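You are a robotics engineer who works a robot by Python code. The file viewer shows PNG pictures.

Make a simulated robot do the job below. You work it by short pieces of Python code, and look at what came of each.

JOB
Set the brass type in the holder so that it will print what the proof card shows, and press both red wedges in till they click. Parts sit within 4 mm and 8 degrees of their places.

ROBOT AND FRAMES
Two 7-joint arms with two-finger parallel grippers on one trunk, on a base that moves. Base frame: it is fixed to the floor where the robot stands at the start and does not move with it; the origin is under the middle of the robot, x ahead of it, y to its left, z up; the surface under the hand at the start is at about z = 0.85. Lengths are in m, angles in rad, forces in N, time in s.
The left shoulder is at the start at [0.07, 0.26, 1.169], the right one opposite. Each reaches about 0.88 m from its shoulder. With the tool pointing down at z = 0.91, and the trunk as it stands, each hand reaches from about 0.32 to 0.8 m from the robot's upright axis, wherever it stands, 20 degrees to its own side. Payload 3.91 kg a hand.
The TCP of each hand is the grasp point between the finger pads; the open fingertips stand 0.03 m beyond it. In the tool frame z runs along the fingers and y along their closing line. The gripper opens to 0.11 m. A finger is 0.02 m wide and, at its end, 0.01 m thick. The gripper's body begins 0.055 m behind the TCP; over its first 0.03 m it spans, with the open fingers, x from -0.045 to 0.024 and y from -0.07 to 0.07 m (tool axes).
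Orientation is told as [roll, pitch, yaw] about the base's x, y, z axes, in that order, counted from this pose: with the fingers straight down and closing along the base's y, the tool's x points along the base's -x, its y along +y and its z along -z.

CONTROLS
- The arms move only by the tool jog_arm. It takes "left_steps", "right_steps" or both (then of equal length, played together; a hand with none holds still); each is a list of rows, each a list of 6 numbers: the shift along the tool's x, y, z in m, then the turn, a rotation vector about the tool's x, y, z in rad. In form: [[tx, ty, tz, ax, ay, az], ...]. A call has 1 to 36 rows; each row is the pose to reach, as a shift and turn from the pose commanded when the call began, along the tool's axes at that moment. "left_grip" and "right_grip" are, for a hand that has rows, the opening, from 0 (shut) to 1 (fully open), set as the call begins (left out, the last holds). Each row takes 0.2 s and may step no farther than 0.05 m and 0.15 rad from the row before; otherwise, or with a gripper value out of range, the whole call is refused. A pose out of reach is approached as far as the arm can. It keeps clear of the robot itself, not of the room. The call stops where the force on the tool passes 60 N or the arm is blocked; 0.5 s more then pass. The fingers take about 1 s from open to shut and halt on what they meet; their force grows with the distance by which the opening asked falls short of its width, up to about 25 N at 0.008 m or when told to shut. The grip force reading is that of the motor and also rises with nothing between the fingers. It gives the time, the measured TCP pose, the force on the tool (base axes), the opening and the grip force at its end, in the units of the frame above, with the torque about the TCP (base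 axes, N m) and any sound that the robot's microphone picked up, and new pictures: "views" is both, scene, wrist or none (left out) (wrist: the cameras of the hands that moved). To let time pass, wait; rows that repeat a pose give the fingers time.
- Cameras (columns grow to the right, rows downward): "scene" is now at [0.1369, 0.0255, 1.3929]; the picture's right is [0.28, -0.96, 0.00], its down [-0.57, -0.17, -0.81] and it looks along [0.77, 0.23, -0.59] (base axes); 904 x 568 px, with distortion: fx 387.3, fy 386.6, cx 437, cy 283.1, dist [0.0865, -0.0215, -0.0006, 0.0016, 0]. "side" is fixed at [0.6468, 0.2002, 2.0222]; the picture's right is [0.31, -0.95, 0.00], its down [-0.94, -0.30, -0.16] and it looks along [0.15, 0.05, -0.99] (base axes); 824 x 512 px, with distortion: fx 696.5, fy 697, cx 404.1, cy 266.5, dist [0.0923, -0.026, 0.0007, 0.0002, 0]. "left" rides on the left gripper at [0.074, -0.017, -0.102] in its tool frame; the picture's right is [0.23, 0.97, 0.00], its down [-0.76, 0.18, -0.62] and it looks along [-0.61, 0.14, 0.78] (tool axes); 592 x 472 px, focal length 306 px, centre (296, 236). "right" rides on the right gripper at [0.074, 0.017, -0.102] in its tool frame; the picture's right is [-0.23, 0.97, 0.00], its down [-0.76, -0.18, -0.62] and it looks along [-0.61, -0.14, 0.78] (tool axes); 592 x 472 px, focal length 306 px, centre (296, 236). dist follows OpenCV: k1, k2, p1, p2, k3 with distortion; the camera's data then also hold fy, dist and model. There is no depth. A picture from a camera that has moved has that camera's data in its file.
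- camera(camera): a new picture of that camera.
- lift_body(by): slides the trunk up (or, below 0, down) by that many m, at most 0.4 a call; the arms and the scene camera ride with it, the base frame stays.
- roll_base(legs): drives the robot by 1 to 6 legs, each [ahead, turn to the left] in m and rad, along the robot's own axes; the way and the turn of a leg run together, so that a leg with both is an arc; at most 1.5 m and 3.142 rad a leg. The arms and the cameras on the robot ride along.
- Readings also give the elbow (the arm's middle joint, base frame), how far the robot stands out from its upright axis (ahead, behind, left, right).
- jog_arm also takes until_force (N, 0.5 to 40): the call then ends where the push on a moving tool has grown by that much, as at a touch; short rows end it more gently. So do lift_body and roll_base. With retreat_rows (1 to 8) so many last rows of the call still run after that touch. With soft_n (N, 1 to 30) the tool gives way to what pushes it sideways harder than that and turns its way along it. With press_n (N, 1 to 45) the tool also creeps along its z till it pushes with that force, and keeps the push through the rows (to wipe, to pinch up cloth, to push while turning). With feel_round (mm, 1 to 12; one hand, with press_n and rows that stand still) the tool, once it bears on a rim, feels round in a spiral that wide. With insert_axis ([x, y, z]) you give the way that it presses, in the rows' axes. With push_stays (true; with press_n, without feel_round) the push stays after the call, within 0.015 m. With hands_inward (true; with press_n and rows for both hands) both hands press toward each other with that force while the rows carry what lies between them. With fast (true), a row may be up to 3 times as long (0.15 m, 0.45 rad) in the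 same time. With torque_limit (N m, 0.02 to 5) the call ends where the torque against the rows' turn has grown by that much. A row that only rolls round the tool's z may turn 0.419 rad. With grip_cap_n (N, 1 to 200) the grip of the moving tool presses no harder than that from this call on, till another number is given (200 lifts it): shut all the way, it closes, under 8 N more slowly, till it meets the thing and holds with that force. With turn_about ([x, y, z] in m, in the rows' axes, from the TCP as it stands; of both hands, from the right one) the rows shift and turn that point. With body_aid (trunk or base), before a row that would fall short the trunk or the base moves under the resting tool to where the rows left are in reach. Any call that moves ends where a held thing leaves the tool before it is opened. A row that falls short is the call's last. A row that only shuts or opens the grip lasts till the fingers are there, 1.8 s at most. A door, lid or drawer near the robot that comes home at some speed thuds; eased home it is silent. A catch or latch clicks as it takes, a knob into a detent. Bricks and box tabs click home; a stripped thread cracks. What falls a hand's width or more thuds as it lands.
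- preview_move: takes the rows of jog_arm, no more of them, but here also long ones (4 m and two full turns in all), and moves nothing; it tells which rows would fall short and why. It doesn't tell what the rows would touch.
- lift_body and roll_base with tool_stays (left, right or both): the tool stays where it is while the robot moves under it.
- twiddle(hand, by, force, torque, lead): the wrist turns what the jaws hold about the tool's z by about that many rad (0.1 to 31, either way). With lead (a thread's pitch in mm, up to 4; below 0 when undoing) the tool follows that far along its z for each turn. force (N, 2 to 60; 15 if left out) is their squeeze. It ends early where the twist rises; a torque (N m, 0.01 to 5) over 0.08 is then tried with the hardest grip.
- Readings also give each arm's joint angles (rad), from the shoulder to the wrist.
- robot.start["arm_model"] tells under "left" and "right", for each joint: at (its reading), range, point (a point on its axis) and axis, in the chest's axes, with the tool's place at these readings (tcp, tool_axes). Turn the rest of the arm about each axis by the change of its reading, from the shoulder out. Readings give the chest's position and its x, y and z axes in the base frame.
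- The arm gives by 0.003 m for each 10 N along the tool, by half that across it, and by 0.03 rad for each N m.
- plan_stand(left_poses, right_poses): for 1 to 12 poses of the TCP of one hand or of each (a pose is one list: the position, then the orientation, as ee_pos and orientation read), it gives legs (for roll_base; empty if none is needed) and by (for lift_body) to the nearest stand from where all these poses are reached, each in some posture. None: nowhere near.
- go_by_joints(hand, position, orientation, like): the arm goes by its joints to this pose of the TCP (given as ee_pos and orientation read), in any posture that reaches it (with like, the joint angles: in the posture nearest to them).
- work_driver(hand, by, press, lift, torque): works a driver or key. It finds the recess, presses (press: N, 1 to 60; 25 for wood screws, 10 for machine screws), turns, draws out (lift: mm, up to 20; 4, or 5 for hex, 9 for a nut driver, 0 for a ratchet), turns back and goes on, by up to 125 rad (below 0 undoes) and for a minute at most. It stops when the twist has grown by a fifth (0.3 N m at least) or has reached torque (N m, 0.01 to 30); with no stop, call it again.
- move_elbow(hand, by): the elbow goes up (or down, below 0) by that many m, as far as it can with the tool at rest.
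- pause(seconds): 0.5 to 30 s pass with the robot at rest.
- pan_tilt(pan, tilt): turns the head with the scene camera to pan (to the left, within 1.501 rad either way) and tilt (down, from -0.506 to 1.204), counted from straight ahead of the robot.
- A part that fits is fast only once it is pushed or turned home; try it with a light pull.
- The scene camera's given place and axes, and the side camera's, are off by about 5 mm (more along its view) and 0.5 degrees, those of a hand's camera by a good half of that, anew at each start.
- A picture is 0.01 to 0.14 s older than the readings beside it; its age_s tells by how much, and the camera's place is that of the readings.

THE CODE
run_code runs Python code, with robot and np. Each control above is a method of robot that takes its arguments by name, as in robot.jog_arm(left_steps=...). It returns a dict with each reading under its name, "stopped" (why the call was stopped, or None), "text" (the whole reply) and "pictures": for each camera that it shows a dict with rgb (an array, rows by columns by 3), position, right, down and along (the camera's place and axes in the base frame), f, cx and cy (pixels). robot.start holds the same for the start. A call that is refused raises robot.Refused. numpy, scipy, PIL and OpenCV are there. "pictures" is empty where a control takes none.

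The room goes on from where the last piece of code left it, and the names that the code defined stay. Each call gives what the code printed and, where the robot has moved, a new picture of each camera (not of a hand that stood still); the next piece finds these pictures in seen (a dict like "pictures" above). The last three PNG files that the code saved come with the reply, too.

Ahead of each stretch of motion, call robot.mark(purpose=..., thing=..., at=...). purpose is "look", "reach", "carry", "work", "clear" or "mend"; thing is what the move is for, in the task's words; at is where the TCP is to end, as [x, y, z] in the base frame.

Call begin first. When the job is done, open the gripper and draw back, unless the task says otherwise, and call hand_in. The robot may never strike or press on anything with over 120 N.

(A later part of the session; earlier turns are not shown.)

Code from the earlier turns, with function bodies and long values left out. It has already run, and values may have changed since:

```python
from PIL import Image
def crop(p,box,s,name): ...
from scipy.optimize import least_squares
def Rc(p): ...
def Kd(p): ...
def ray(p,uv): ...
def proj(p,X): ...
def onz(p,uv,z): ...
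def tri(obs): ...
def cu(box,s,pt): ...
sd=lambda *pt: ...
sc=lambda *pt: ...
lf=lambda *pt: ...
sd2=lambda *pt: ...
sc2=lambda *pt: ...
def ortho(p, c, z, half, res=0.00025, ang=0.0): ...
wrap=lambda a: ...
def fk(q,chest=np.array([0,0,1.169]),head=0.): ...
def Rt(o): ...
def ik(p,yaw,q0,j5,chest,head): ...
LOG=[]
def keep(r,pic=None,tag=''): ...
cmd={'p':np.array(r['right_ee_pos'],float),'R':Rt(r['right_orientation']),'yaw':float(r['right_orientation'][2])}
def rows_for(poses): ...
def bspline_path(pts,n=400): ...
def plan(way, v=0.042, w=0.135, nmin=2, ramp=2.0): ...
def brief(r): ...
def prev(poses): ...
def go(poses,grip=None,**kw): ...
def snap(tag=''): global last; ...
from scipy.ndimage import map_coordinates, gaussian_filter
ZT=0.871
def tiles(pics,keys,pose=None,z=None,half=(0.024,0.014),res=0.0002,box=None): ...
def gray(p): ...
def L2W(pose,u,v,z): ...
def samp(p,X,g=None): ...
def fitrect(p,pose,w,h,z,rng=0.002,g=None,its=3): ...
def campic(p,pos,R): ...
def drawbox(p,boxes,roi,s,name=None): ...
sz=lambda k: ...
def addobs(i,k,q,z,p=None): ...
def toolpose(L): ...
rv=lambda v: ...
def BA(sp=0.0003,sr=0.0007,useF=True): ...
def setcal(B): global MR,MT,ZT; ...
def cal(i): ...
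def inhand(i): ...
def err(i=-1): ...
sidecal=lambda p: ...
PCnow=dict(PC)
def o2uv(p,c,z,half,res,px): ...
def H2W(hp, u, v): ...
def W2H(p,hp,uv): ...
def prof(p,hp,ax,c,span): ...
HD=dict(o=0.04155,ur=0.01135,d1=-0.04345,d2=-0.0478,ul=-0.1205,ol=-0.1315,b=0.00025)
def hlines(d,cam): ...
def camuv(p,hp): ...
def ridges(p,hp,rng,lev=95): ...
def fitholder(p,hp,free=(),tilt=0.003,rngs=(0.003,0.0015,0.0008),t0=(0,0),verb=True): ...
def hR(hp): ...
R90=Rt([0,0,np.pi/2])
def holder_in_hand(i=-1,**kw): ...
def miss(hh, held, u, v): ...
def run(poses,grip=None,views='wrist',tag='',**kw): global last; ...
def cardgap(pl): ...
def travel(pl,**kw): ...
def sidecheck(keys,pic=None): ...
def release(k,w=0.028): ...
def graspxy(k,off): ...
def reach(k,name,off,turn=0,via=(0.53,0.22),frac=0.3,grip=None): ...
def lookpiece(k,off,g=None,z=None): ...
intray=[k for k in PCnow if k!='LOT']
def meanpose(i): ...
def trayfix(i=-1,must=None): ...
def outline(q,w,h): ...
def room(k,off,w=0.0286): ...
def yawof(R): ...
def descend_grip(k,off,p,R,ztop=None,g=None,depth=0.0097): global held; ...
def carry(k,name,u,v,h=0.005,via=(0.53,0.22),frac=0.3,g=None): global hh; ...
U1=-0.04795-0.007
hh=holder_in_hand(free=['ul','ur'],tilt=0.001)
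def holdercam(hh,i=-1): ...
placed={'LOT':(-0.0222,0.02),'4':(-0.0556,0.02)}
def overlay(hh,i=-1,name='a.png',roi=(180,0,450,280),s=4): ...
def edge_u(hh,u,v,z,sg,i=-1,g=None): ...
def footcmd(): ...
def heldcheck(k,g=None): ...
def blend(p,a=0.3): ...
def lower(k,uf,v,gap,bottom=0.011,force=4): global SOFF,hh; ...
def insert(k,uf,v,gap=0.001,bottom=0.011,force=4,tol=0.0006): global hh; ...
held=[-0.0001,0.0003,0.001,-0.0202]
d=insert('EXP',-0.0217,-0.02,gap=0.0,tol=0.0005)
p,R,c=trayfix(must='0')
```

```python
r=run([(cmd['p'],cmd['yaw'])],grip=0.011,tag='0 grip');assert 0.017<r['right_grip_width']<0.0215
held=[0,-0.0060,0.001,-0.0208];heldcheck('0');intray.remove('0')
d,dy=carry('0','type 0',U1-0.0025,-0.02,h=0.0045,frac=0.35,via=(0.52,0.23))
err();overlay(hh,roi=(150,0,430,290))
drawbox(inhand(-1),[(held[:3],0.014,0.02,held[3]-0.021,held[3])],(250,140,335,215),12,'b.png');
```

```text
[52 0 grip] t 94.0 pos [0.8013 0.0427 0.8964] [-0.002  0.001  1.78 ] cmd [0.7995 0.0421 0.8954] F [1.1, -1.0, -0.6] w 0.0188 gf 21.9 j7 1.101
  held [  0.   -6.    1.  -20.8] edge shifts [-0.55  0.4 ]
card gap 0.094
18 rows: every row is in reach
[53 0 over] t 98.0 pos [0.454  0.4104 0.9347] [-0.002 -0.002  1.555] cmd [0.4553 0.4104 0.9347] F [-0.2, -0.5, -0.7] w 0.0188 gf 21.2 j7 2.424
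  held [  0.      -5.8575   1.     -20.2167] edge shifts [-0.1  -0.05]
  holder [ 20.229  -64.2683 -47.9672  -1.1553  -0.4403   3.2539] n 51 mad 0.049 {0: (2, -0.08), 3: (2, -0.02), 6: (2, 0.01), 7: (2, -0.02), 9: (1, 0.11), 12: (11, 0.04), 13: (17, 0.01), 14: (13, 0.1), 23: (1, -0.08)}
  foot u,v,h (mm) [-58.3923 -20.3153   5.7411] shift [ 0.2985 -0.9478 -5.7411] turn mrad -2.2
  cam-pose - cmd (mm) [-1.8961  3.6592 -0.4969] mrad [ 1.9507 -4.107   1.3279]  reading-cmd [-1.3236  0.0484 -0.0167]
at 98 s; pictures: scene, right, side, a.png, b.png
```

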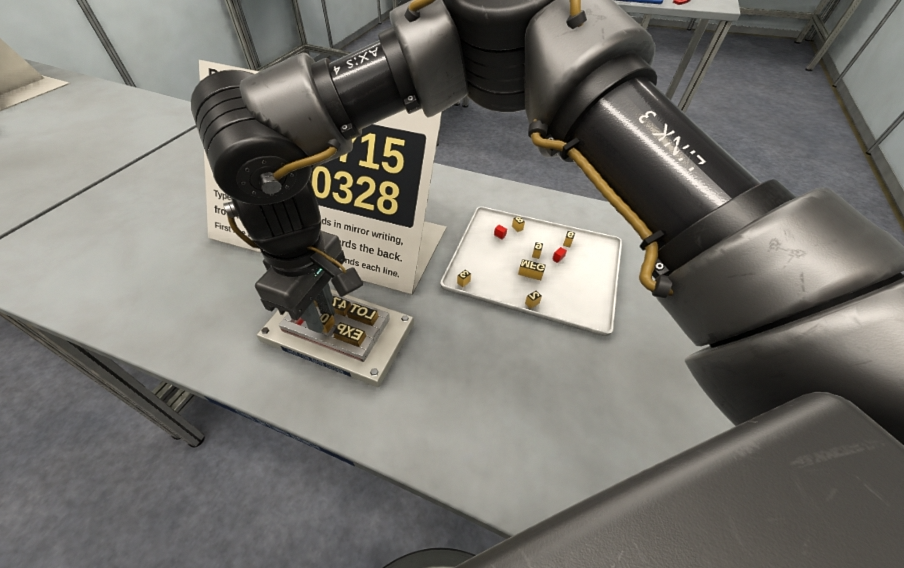

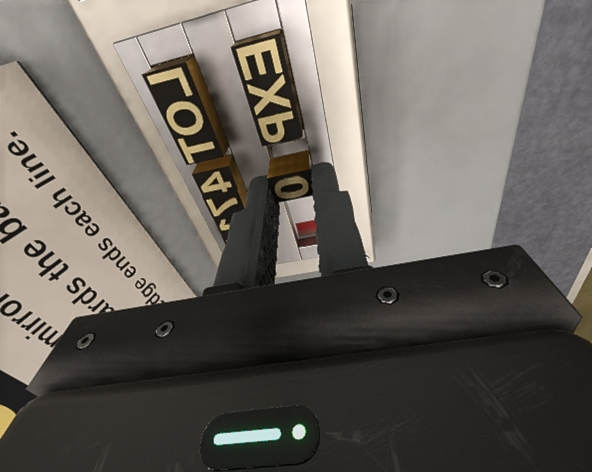

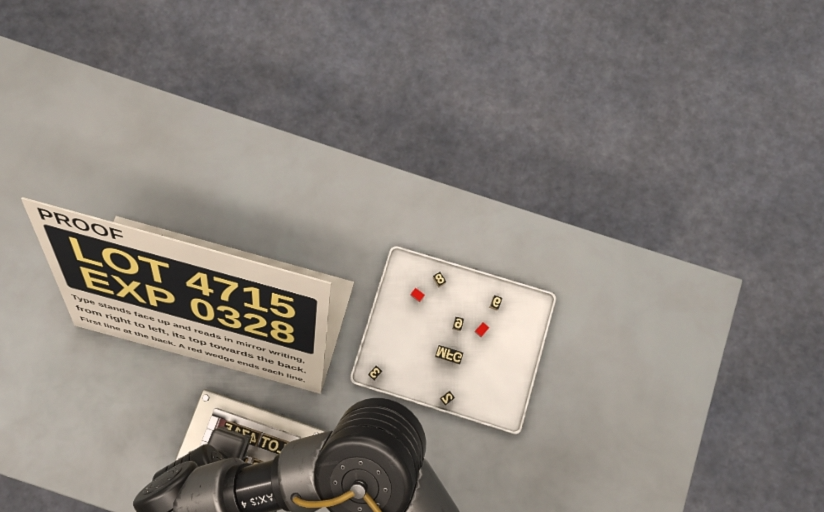

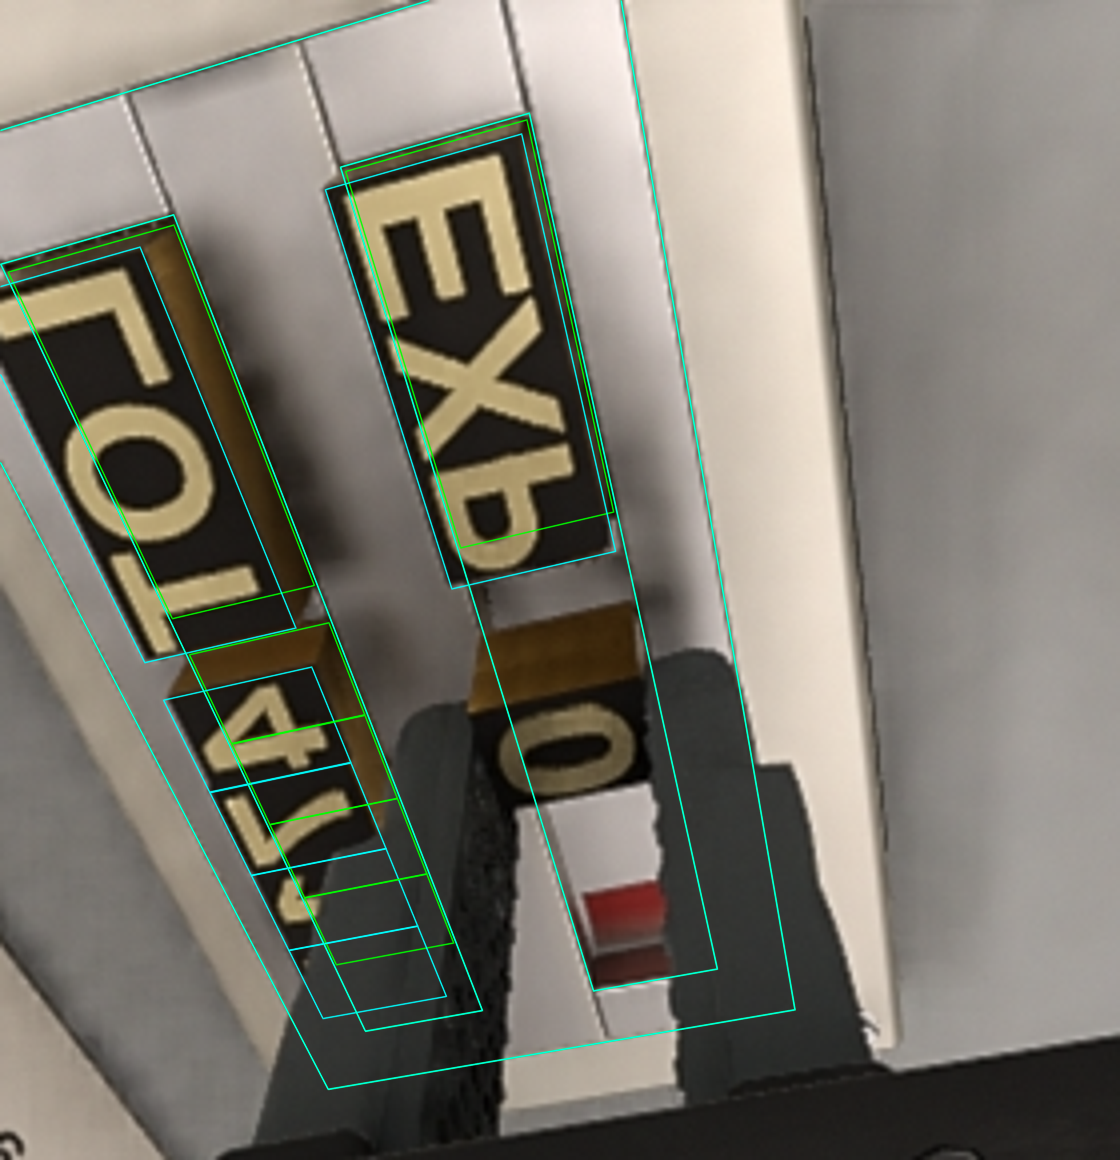

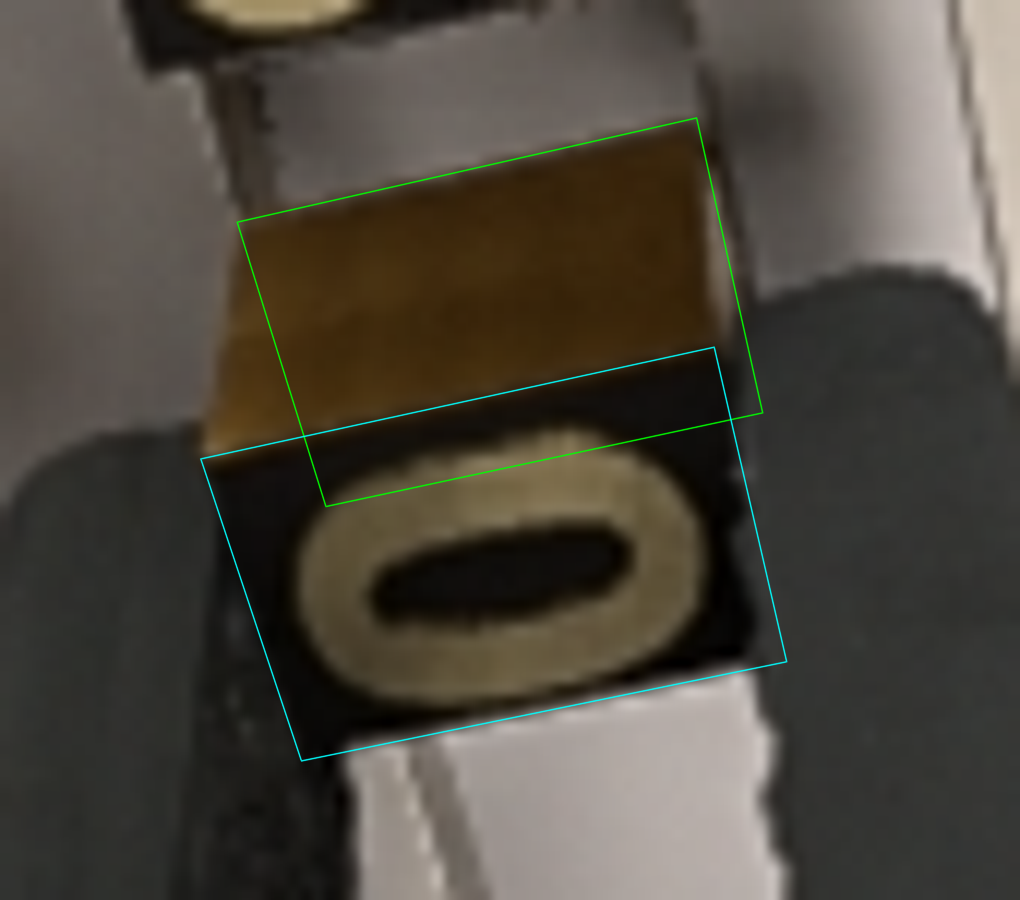

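```python
d=insert('0',-0.0551,-0.02,gap=0.0013)
assert d[2]>0.0082 and abs(d[1])<0.001
placed['0']=(-0.0551+min(0,float(d[1])),-0.02)
s_ok=sidecheck(['3'])
release('type 0',0.027)
assert s_ok
r=reach('3','type 3',0.0043,frac=0.4,via=(0.52,0.245))
p,R,c=trayfix(must='3')
q,W,H=lookpiece('3',0.0043,z=ZT-p[2])
```

```text
foot u,v,h (mm) [-58.3745 -20.3222   5.7794] shift [ 0.2872 -1.9799 -5.7794] turn mrad -2.3
[54 0 rim] t 98.7 pos [0.4547 0.4098 0.93  ] [-0.002  0.     1.555] cmd [0.4554 0.4088 0.93  ] F [0.0, -0.4, -1.0] w 0.0188 gf 21.4 j7 2.428
  holder [ 20.3148 -62.1891 -42.7437  -1.2503  -0.6045   2.4479] n 52 mad 0.065 {0: (2, -0.11), 3: (2, -0.05), 6: (2, 0.0), 7: (2, -0.03), 9: (2, 0.11), 12: (10, 0.06), 13: (16, 0.01), 14: (15, 0.07), 23: (1, -0.07)}
  foot u,v,h (mm) [-56.3133 -20.3865   0.5421] shift [ 0.388   0.0799 -0.5421] turn mrad -2.3
  offset [-1.4474  2.5918  0.0908]
  foot u,v,h (mm) [-56.3133 -20.3865   0.5421] shift [ 0.388   0.0799 -0.5421] turn mrad -2.3
[55 0 in] t 100.0 pos [0.4561 0.4092 0.9201] [-0.002 -0.002  1.555] cmd [0.4557 0.4076 0.9185] F [-0.4, 0.0, 2.0] w 0.0188 gf 21.9 j7 2.431
  foot u,v,h (mm) [-55.263  -19.3862  -9.3862] shift [-0.6166 -0.1522  9.3862] turn mrad -2.0
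  side 3 [ 0.2 -0.  -0.1] 14.3 20.2
[56 release] t 100.7 pos [0.4568 0.4072 0.9179] [-0.002 -0.002  1.555] cmd [0.4557 0.4076 0.9185] F [0.1, -0.6, 0.1] w 0.0273 gf 0.0 j7 2.433
card gap 0.025
11 rows: every row is in reach
[57 3 hover] t 103.2 pos [0.6484 0.2577 0.9142] [-0.002  0.     1.152] cmd [0.6481 0.2582 0.914 ] F [-0.4, -0.3, 0.3] w 0.0273 gf 0.2 j7 2.395
  tray fix ['3', '8'] res [-0.   0.1 -0.  -0.1] true-cmd [ 0.76  0.02 -0.33] [ 0.  -1.3 -4.3]
  piece in hand [-0.75 -4.68  0.  ] W,H 13.7 19.7 z -0.0379
at 103 s; pictures: scene, right, side, b.png, a.png
```

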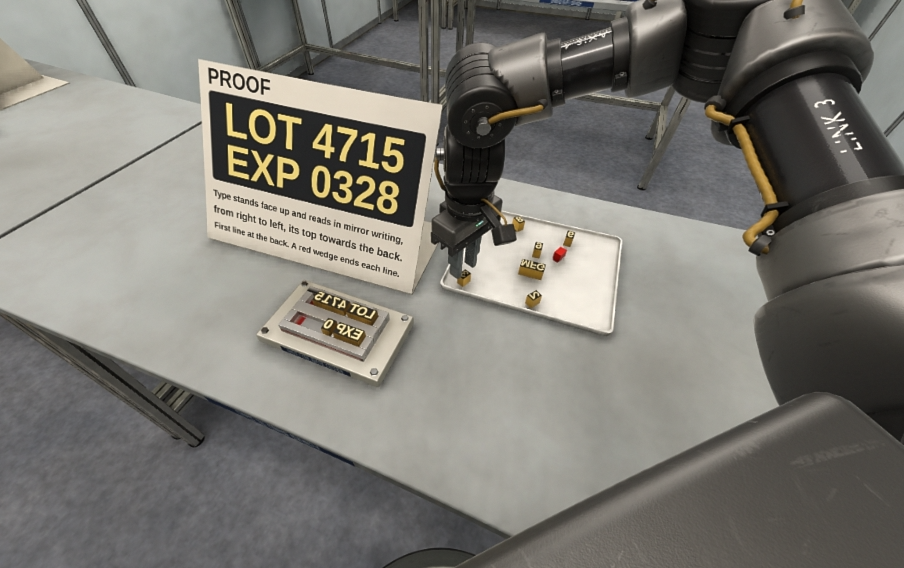

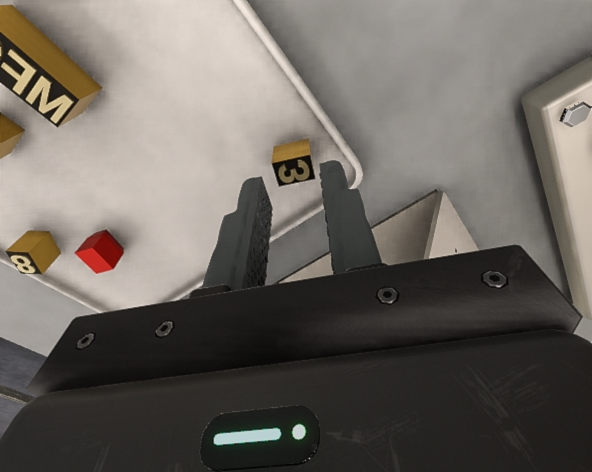

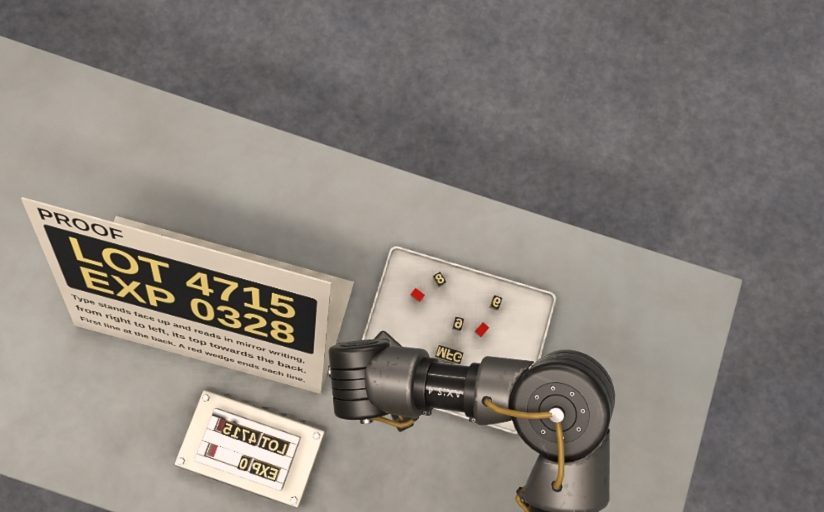

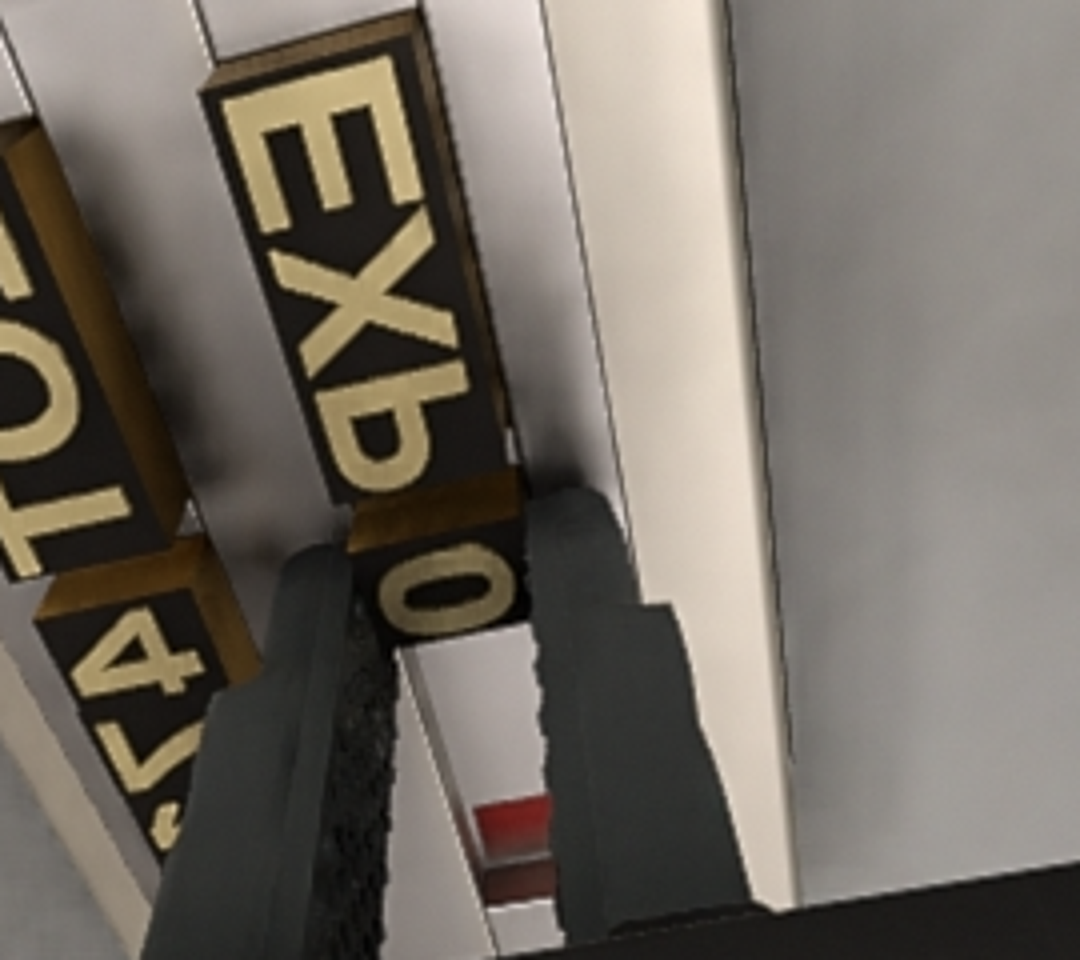

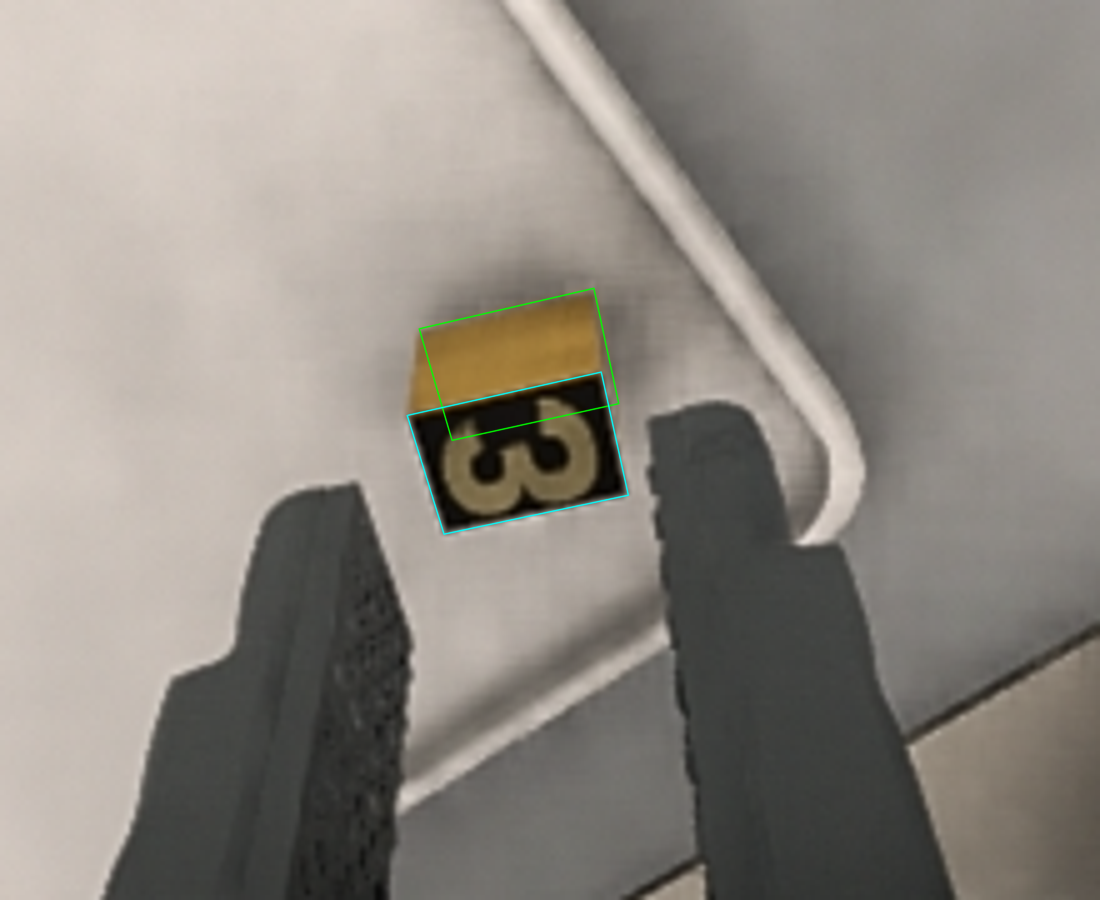

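```python
OFFS=np.array([-0.0012,0.0020,-0.0002])
descend_grip('3',0.0043,blend(p),R)
uf=placed['0'][0]-0.014
d,dy=carry('3','type 3',uf-0.0035,-0.02,h=0.0042,frac=0.4,via=(0.52,0.245))
overlay(hh,roi=(130,0,410,290))
```

```text
[58 3 pre] t 104.3 pos [0.6496 0.2595 0.8965] [ 0.    -0.001  1.163] cmd [0.6475 0.2582 0.8964] F [0.1, -0.2, 0.4] w 0.0273 gf 0.1 j7 2.379
  tray fix ['3'] res [-0. -0.] true-cmd [ 1.31  1.29 -0.26] [ 1.1 -1.7  3.7]
  piece in hand [-0.29 -5.8  -0.6 ] W,H 13.7 19.75 z -0.0204
[59 3 grip] t 104.9 pos [0.6501 0.2593 0.8962] [ 0.    -0.001  1.163] cmd [0.6475 0.2582 0.8964] F [0.3, 0.2, 1.4] w 0.0193 gf 20.4 j7 2.379
  held [  0.      -5.7975   1.     -20.3632] edge shifts [-0.35  0.1 ]
card gap 0.024
13 rows: every row is in reach
[60 3 over] t 108.0 pos [0.4562 0.4282 0.9335] [0.003 0.003 1.55 ] cmd [0.4558 0.4257 0.9339] F [0.1, 0.4, -1.3] w 0.0192 gf 19.7 j7 2.384
  held [  0.      -5.73     1.     -20.0869] edge shifts [-0.05 -0.15]
  holder [ 20.5137 -80.1168 -46.6216   4.314    1.9465  -3.2671] n 38 mad 0.046 {0: (1, -0.1), 5: (1, 0.19), 7: (2, -0.03), 11: (1, 0.5), 12: (15, -0.0), 13: (17, 0.0), 15: (1, -0.0)}
  foot u,v,h (mm) [-74.4681 -20.1782   4.3955] shift [ 0.1478 -1.7189 -4.3955] turn mrad 3.3
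at 108 s; pictures: scene, right, side, a.png
```

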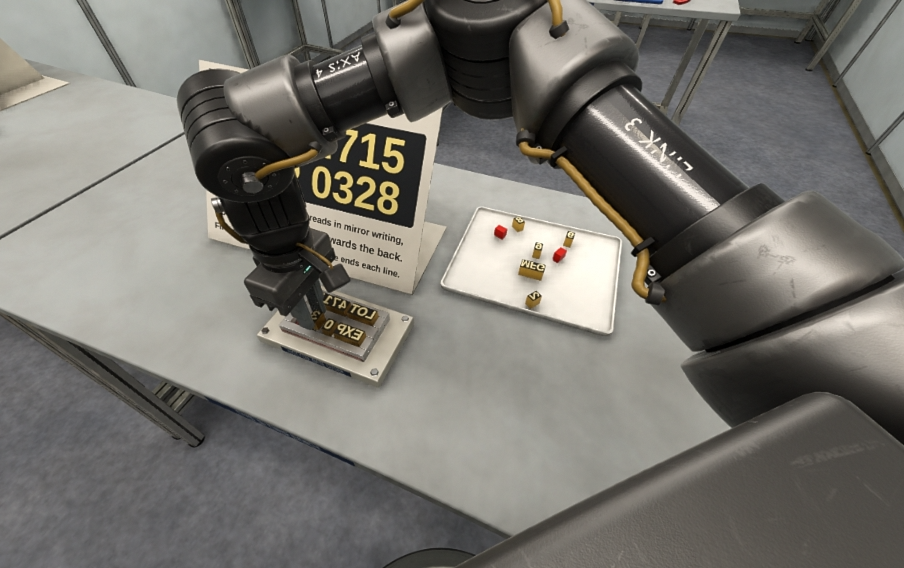

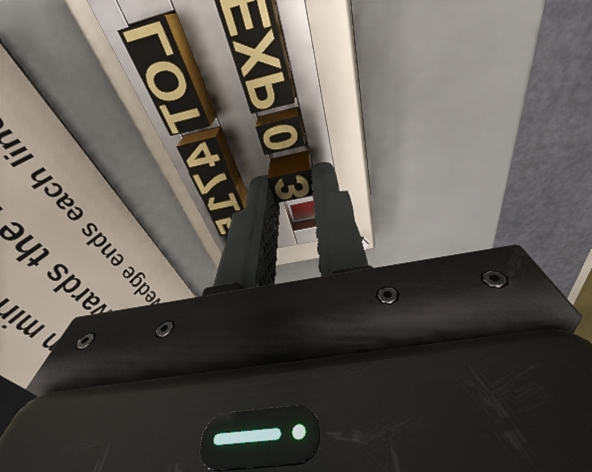

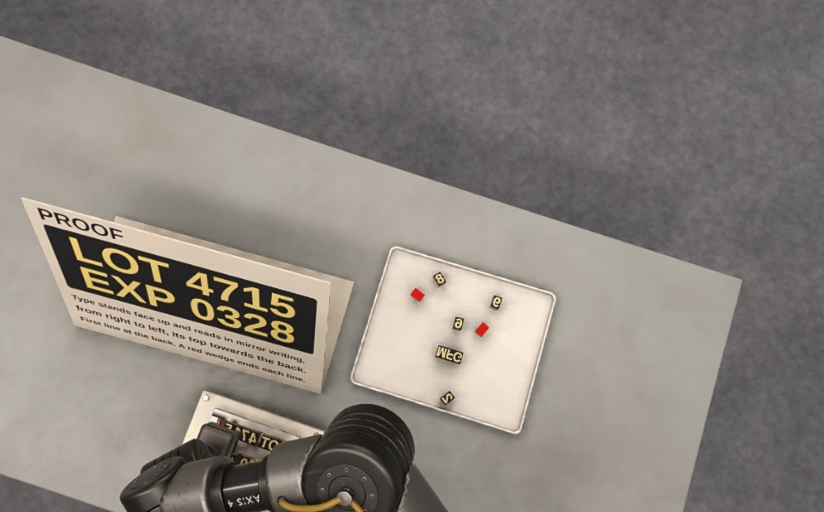

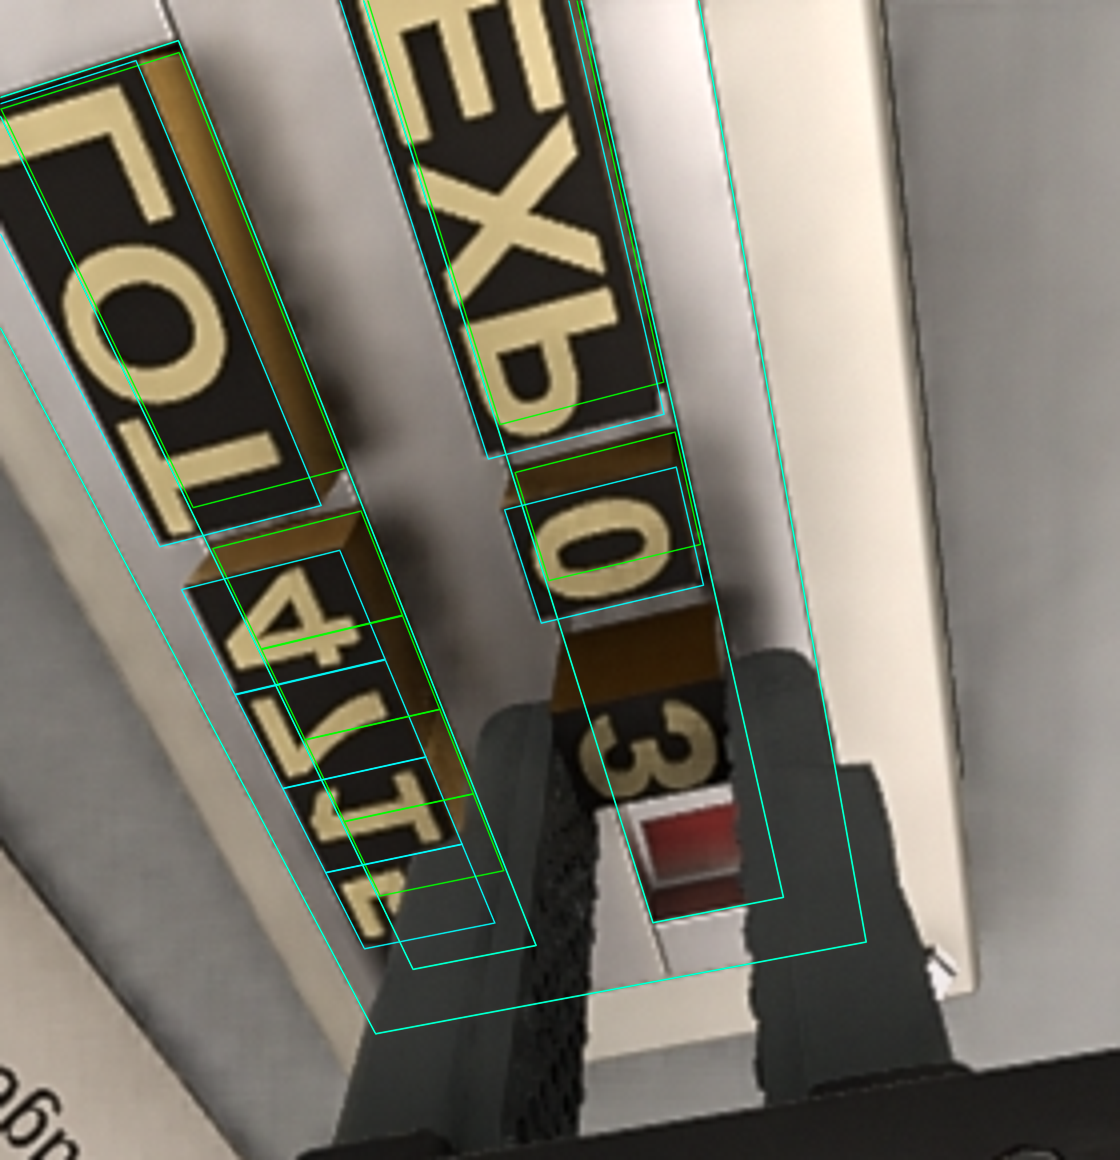

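```python
def edge_u(hh,u,v,z,sg,i=-1,g=None,rng=.0015,sp=(-.008,.008)):
    c=holdercam(hh,i);d=np.arange(-rng,rng,.00005);N,T=np.meshgrid(u+sg*d,v+np.linspace(*sp,40))
    I=samp(c,np.stack([T,-N,np.full_like(N,z)],-1),g).mean(0);return u+sg*d[np.gradient(gaussian_filter(I,4,mode='nearest')).argmax()]
hih0=holder_in_hand;E=[]
for i in (53,54,60):
    h_=hih0(i,tilt=0.0015,verb=False);E.append([edge_u(h_,-0.0427,v,0.013,-1,i) for v in (.02,-.02)]);print(i,E[-1])
ULM=np.array([-0.0428,np.mean([E[0][1],E[1][1]])])
def fitholder(p,hp,free=(),tilt=0.003,rngs=(0.003,0.0015,0.0008),t0=(0,0),verb=True):
    hp=np.array(hp,float)
    for rng in rngs:
        O=ridges(p,hp,rng);li=np.array([a for a,b in O]);uv=np.array([b for a,b in O]);L=hlines(HD,camuv(p,hp))
        wt=np.array([L[l][4] for l in li]);ax=np.array([1 if L[l][0]=='v' else 0 for l in li]);c0=np.array([L[l][1] for l in li])
        f=lambda x:np.r_[(W2H(p,x,uv)[np.arange(len(li)),ax]-c0)*wt/0.00015,(x[4:6]-t0)/tilt,(x[:3]-hp[:3])/0.005]
        R=least_squares(f,hp,loss='cauchy' if rng<0.001 else 'soft_l1',x_scale=1e-3);hp=R.x
    e=R.fun[:len(li)]*.15/wt
    if verb:print('  holder',(hp*1e3).round(2),{int(l):(int((li==l).sum()),float(np.median(e[li==l]).round(2))) for l in sorted(set(li))})
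    return hp
def holder_in_hand(i=-1,**kw):
    h_=hih0(i,**kw);e=np.array([edge_u(h_,u,v,0.013,-1,i,rng=.003) for u,v in zip(ULM,(.02,-.02))])-ULM
    print('  word ends off by',(e*1e3).round(2))
    if abs(e[0]-e[1])<0.0006: h_[:3]+=hR(h_)@np.array([0,-e.mean(),0])
    return h_
d=insert('3',-0.0692,-0.02,gap=0.0015)
assert d[2]>0.0082 and abs(d[1])<0.001
placed['3']=(-0.0692+min(0,float(d[1])),-0.02)
s_ok=sidecheck(['2'])
release('type 3',0.027)
assert s_ok
r=reach('2','type 2',0.004,frac=0.25,via=(0.51,0.24))
p,R,c=trayfix(must='2')
q,W,H=lookpiece('2',0.004,z=ZT-p[2])
```

```text
53 [np.float64(-0.0429), np.float64(-0.0426)]
54 [np.float64(-0.04295), np.float64(-0.04255)]
60 [np.float64(-0.04285), np.float64(-0.04215)]
  word ends off by [-0.05  0.45]
  foot u,v,h (mm) [-74.7209 -20.1758   4.3595] shift [ 0.1046 -4.0234 -4.3595] turn mrad 3.8
[61 3 rim] t 108.7 pos [0.456  0.4225 0.9305] [-0.005 -0.001  1.557] cmd [0.4558 0.4225 0.9306] F [-0.7, -0.2, -0.7] w 0.0192 gf 20.4 j7 2.393
  holder [ 19.53 -75.31 -43.81  -4.42  -1.69   5.05] {0: (2, -0.12), 3: (1, -0.02), 5: (1, 0.3), 7: (2, -0.04), 11: (1, 0.4), 12: (12, 0.04), 13: (17, 0.0), 14: (1, 0.12), 15: (1, 0.29), 23: (1, -0.11)}
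  word ends off by [0.1 0.5]
  foot u,v,h (mm) [-69.7732 -19.8441   1.6812] shift [-0.1395  0.9294 -1.6812] turn mrad -5.4
  offset [-1.1414  2.2858  0.6021]
  word ends off by [0.1 0.5]
  foot u,v,h (mm) [-69.7732 -19.8441   1.6812] shift [-0.1395  0.9294 -1.6812] turn mrad -5.4
[62 3 in] t 110.4 pos [0.455  0.4209 0.9207] [-0.005  0.001  1.557] cmd [0.4557 0.4219 0.9203] F [0.2, -1.4, 0.7] w 0.0192 gf 20.2 j7 2.393
  >> stopped in row 5 (right hand): the force on the tool changed by as much as was asked; the commanded pose now lies on the row's line, as far along as the tool got
  word ends off by [-0.2  0.5]
  foot u,v,h (mm) [-68.8043 -19.8847  -8.9553] shift [-0.1083  0.3977  8.9553] turn mrad -5.2
  side 2 [-0.1  0.1 -0.2] 14.5 20.6
[63 release] t 111.2 pos [0.4547 0.4215 0.9213] [-0.008  0.002  1.557] cmd [0.4557 0.4219 0.9203] F [0.6, 0.0, 0.4] w 0.0272 gf 0.1 j7 2.393
card gap 0.095
13 rows: every row is in reach
[64 2 hover] t 114.2 pos [0.6465 0.1343 0.915 ] [-0.002  0.001  0.957] cmd [0.6462 0.1342 0.914 ] F [-1.7, 0.7, -0.9] w 0.0272 gf 0.1 j7 2.594
  tray fix ['2'] res [ 0. -0.] true-cmd [-0.45 -0.08  0.43] [-2.1 -2.4 -0.6]
  piece in hand [ 0.2  -3.67  0.  ] W,H 13.9 19.9 z -0.0387
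at 114 s; pictures: scene, right, side, b.png, a.png
```

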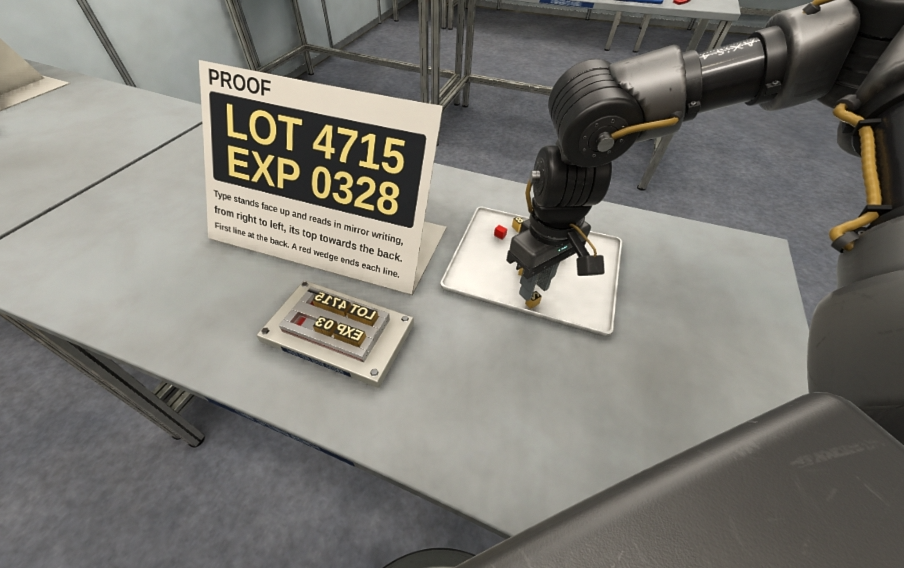

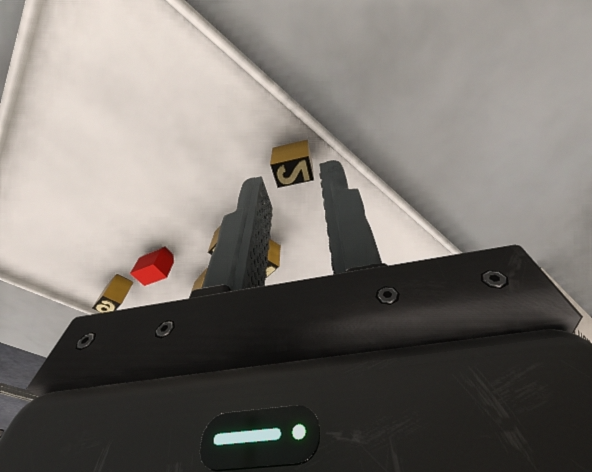

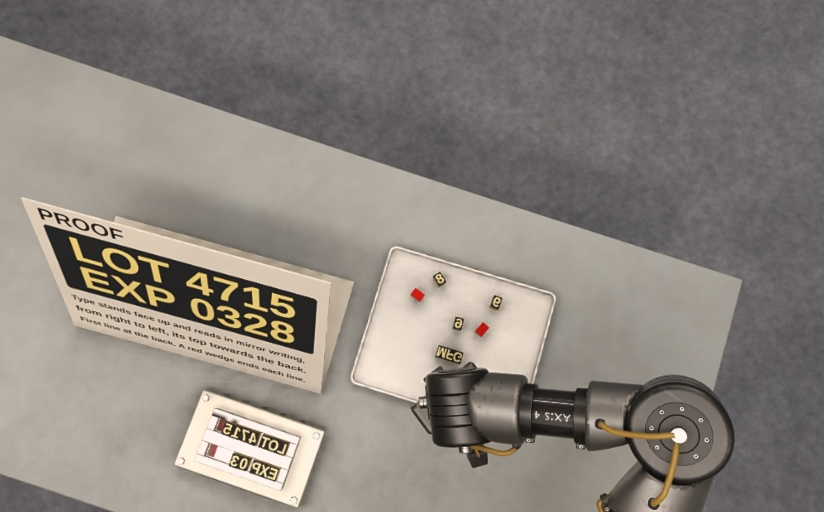

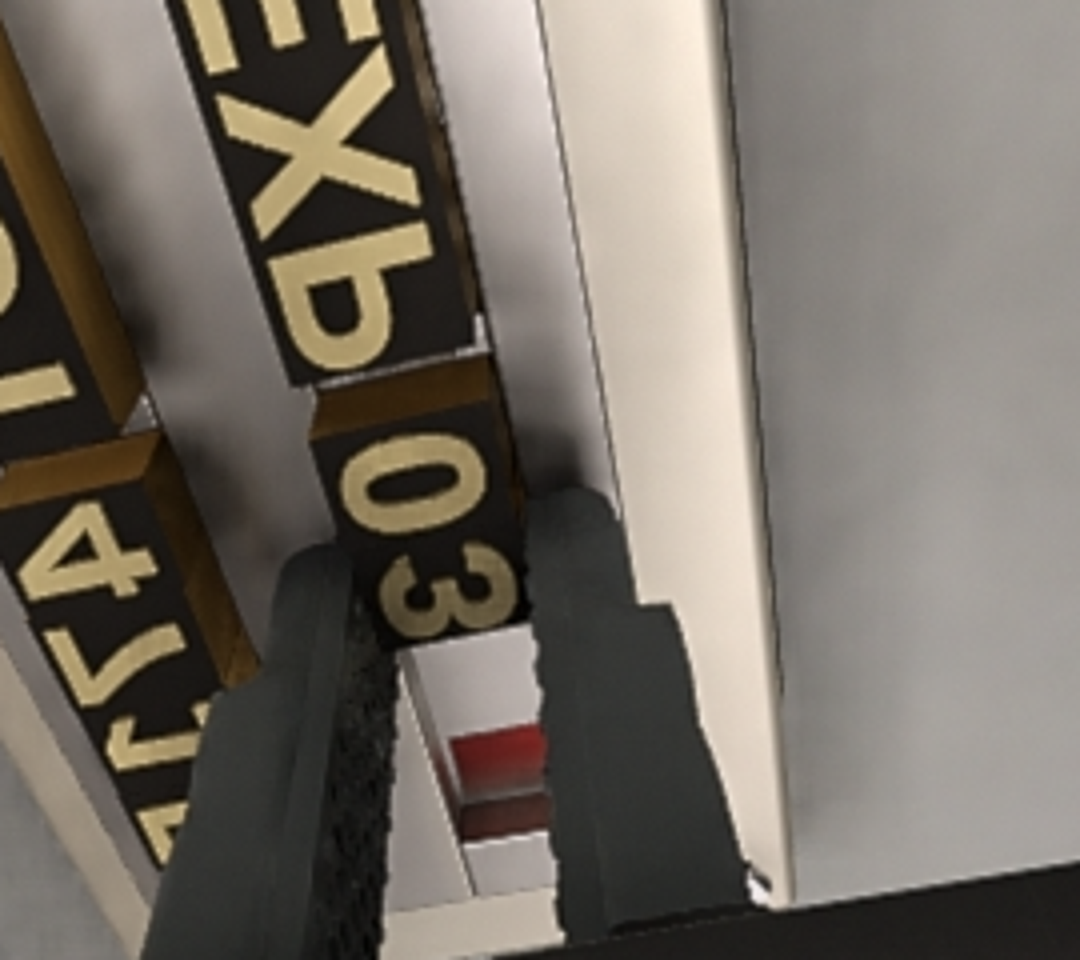

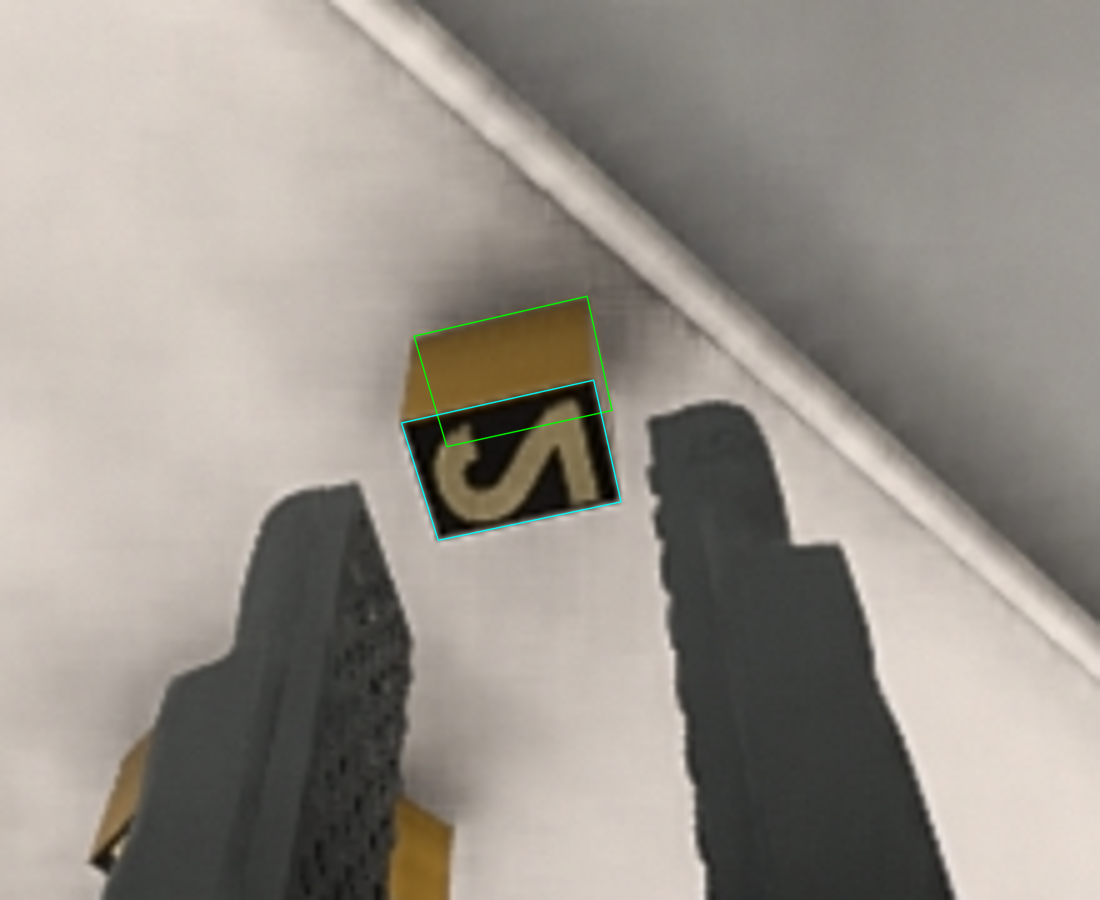

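```python
ULM=np.array([-0.0429,-0.0423])
OFFS=np.array([-0.0012,0.0025,0.0])
def descend_grip(k,off,p,R,ztop=None,g=None,depth=0.0097):
    global held
    ztop=ZT if ztop is None else ztop
    gx=graspxy(k,off);t=cmd['p']+np.r_[gx,ztop+0.03-depth]-p;y=cmd['yaw']+wrap(PCnow[k][2]+np.pi/2-yawof(R))
    dz=cmd['p'][2]-t[2]
    r=run([(t+[0,0,dz*.72],y),(t+[0,0,dz*.25],y),(t,y)],tag=k+' pre');assert not r['stopped']
    p,R,c=trayfix();z=float(((np.r_[PCnow[k][:2],ztop]-p)@R@R90.T)[2])
    q,W,H=lookpiece(k,off,g=None if g is None else g(LOG[-1]['pic']),z=z)
    assert abs(q[0])<0.002 and -0.0022<q[1]+off<0.0013 and abs(W-sz(k)[0])<.001 and abs(H-.02)<.001 and abs(q[2])<.05
    r=run([(t,y)],grip=0.011,tag=k+' grip');assert 0.017<r['right_grip_width']<0.0215
    held=[0,q[1],0.001,z];heldcheck(k,g);intray.remove(k)
descend_grip('2',0.004,blend(p),R)
uf=placed['3'][0]-0.014
d,dy=carry('2','type 2',uf-0.0035,-0.02,h=0.0042,frac=0.25,via=(0.51,0.24))
overlay(hh,roi=(130,0,410,290))
```

```text
[65 2 pre] t 115.2 pos [0.6476 0.1339 0.8963] [-0.004  0.001  0.957] cmd [0.6465 0.1343 0.8956] F [-0.5, 0.4, -0.8] w 0.0272 gf 0.2 j7 2.583
  tray fix ['2'] res [ 0. -0.] true-cmd [0.58 0.2  0.49] [-2.7 -2.8 -2.5]
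  piece in hand [-0.65 -4.7   0.1 ] W,H 13.8 19.7 z -0.0204
[66 2 grip] t 116.2 pos [0.6477 0.1339 0.8961] [-0.004  0.001  0.957] cmd [0.6465 0.1343 0.8956] F [-0.1, 0.3, -0.2] w 0.0194 gf 20.3 j7 2.581
  held [  0.     -4.7     1.    -20.359] edge shifts [-0.05 -0.15]
card gap 0.099
15 rows: every row is in reach
[67 2 over] t 119.7 pos [0.458  0.4376 0.9325] [-0.005  0.004  1.551] cmd [0.456  0.4382 0.934 ] F [0.3, 0.9, -0.2] w 0.0193 gf 20.6 j7 2.37
  held [  0.      -4.715    1.     -20.4204] edge shifts [-0.05 -0.05]
  holder [ 18.17 -89.05 -46.26   2.27   1.23   4.35] {5: (1, 0.17), 7: (2, -0.02), 11: (1, 0.33), 12: (14, 0.0), 13: (22, 0.01), 21: (1, -0.01), 23: (1, 1.07)}
  word ends off by [1.35 1.5 ]
  foot u,v,h (mm) [-85.8073 -17.9915   3.6602] shift [-1.9924  0.9282 -3.6602] turn mrad 1.3
at 120 s; pictures: scene, right, side, a.png
```

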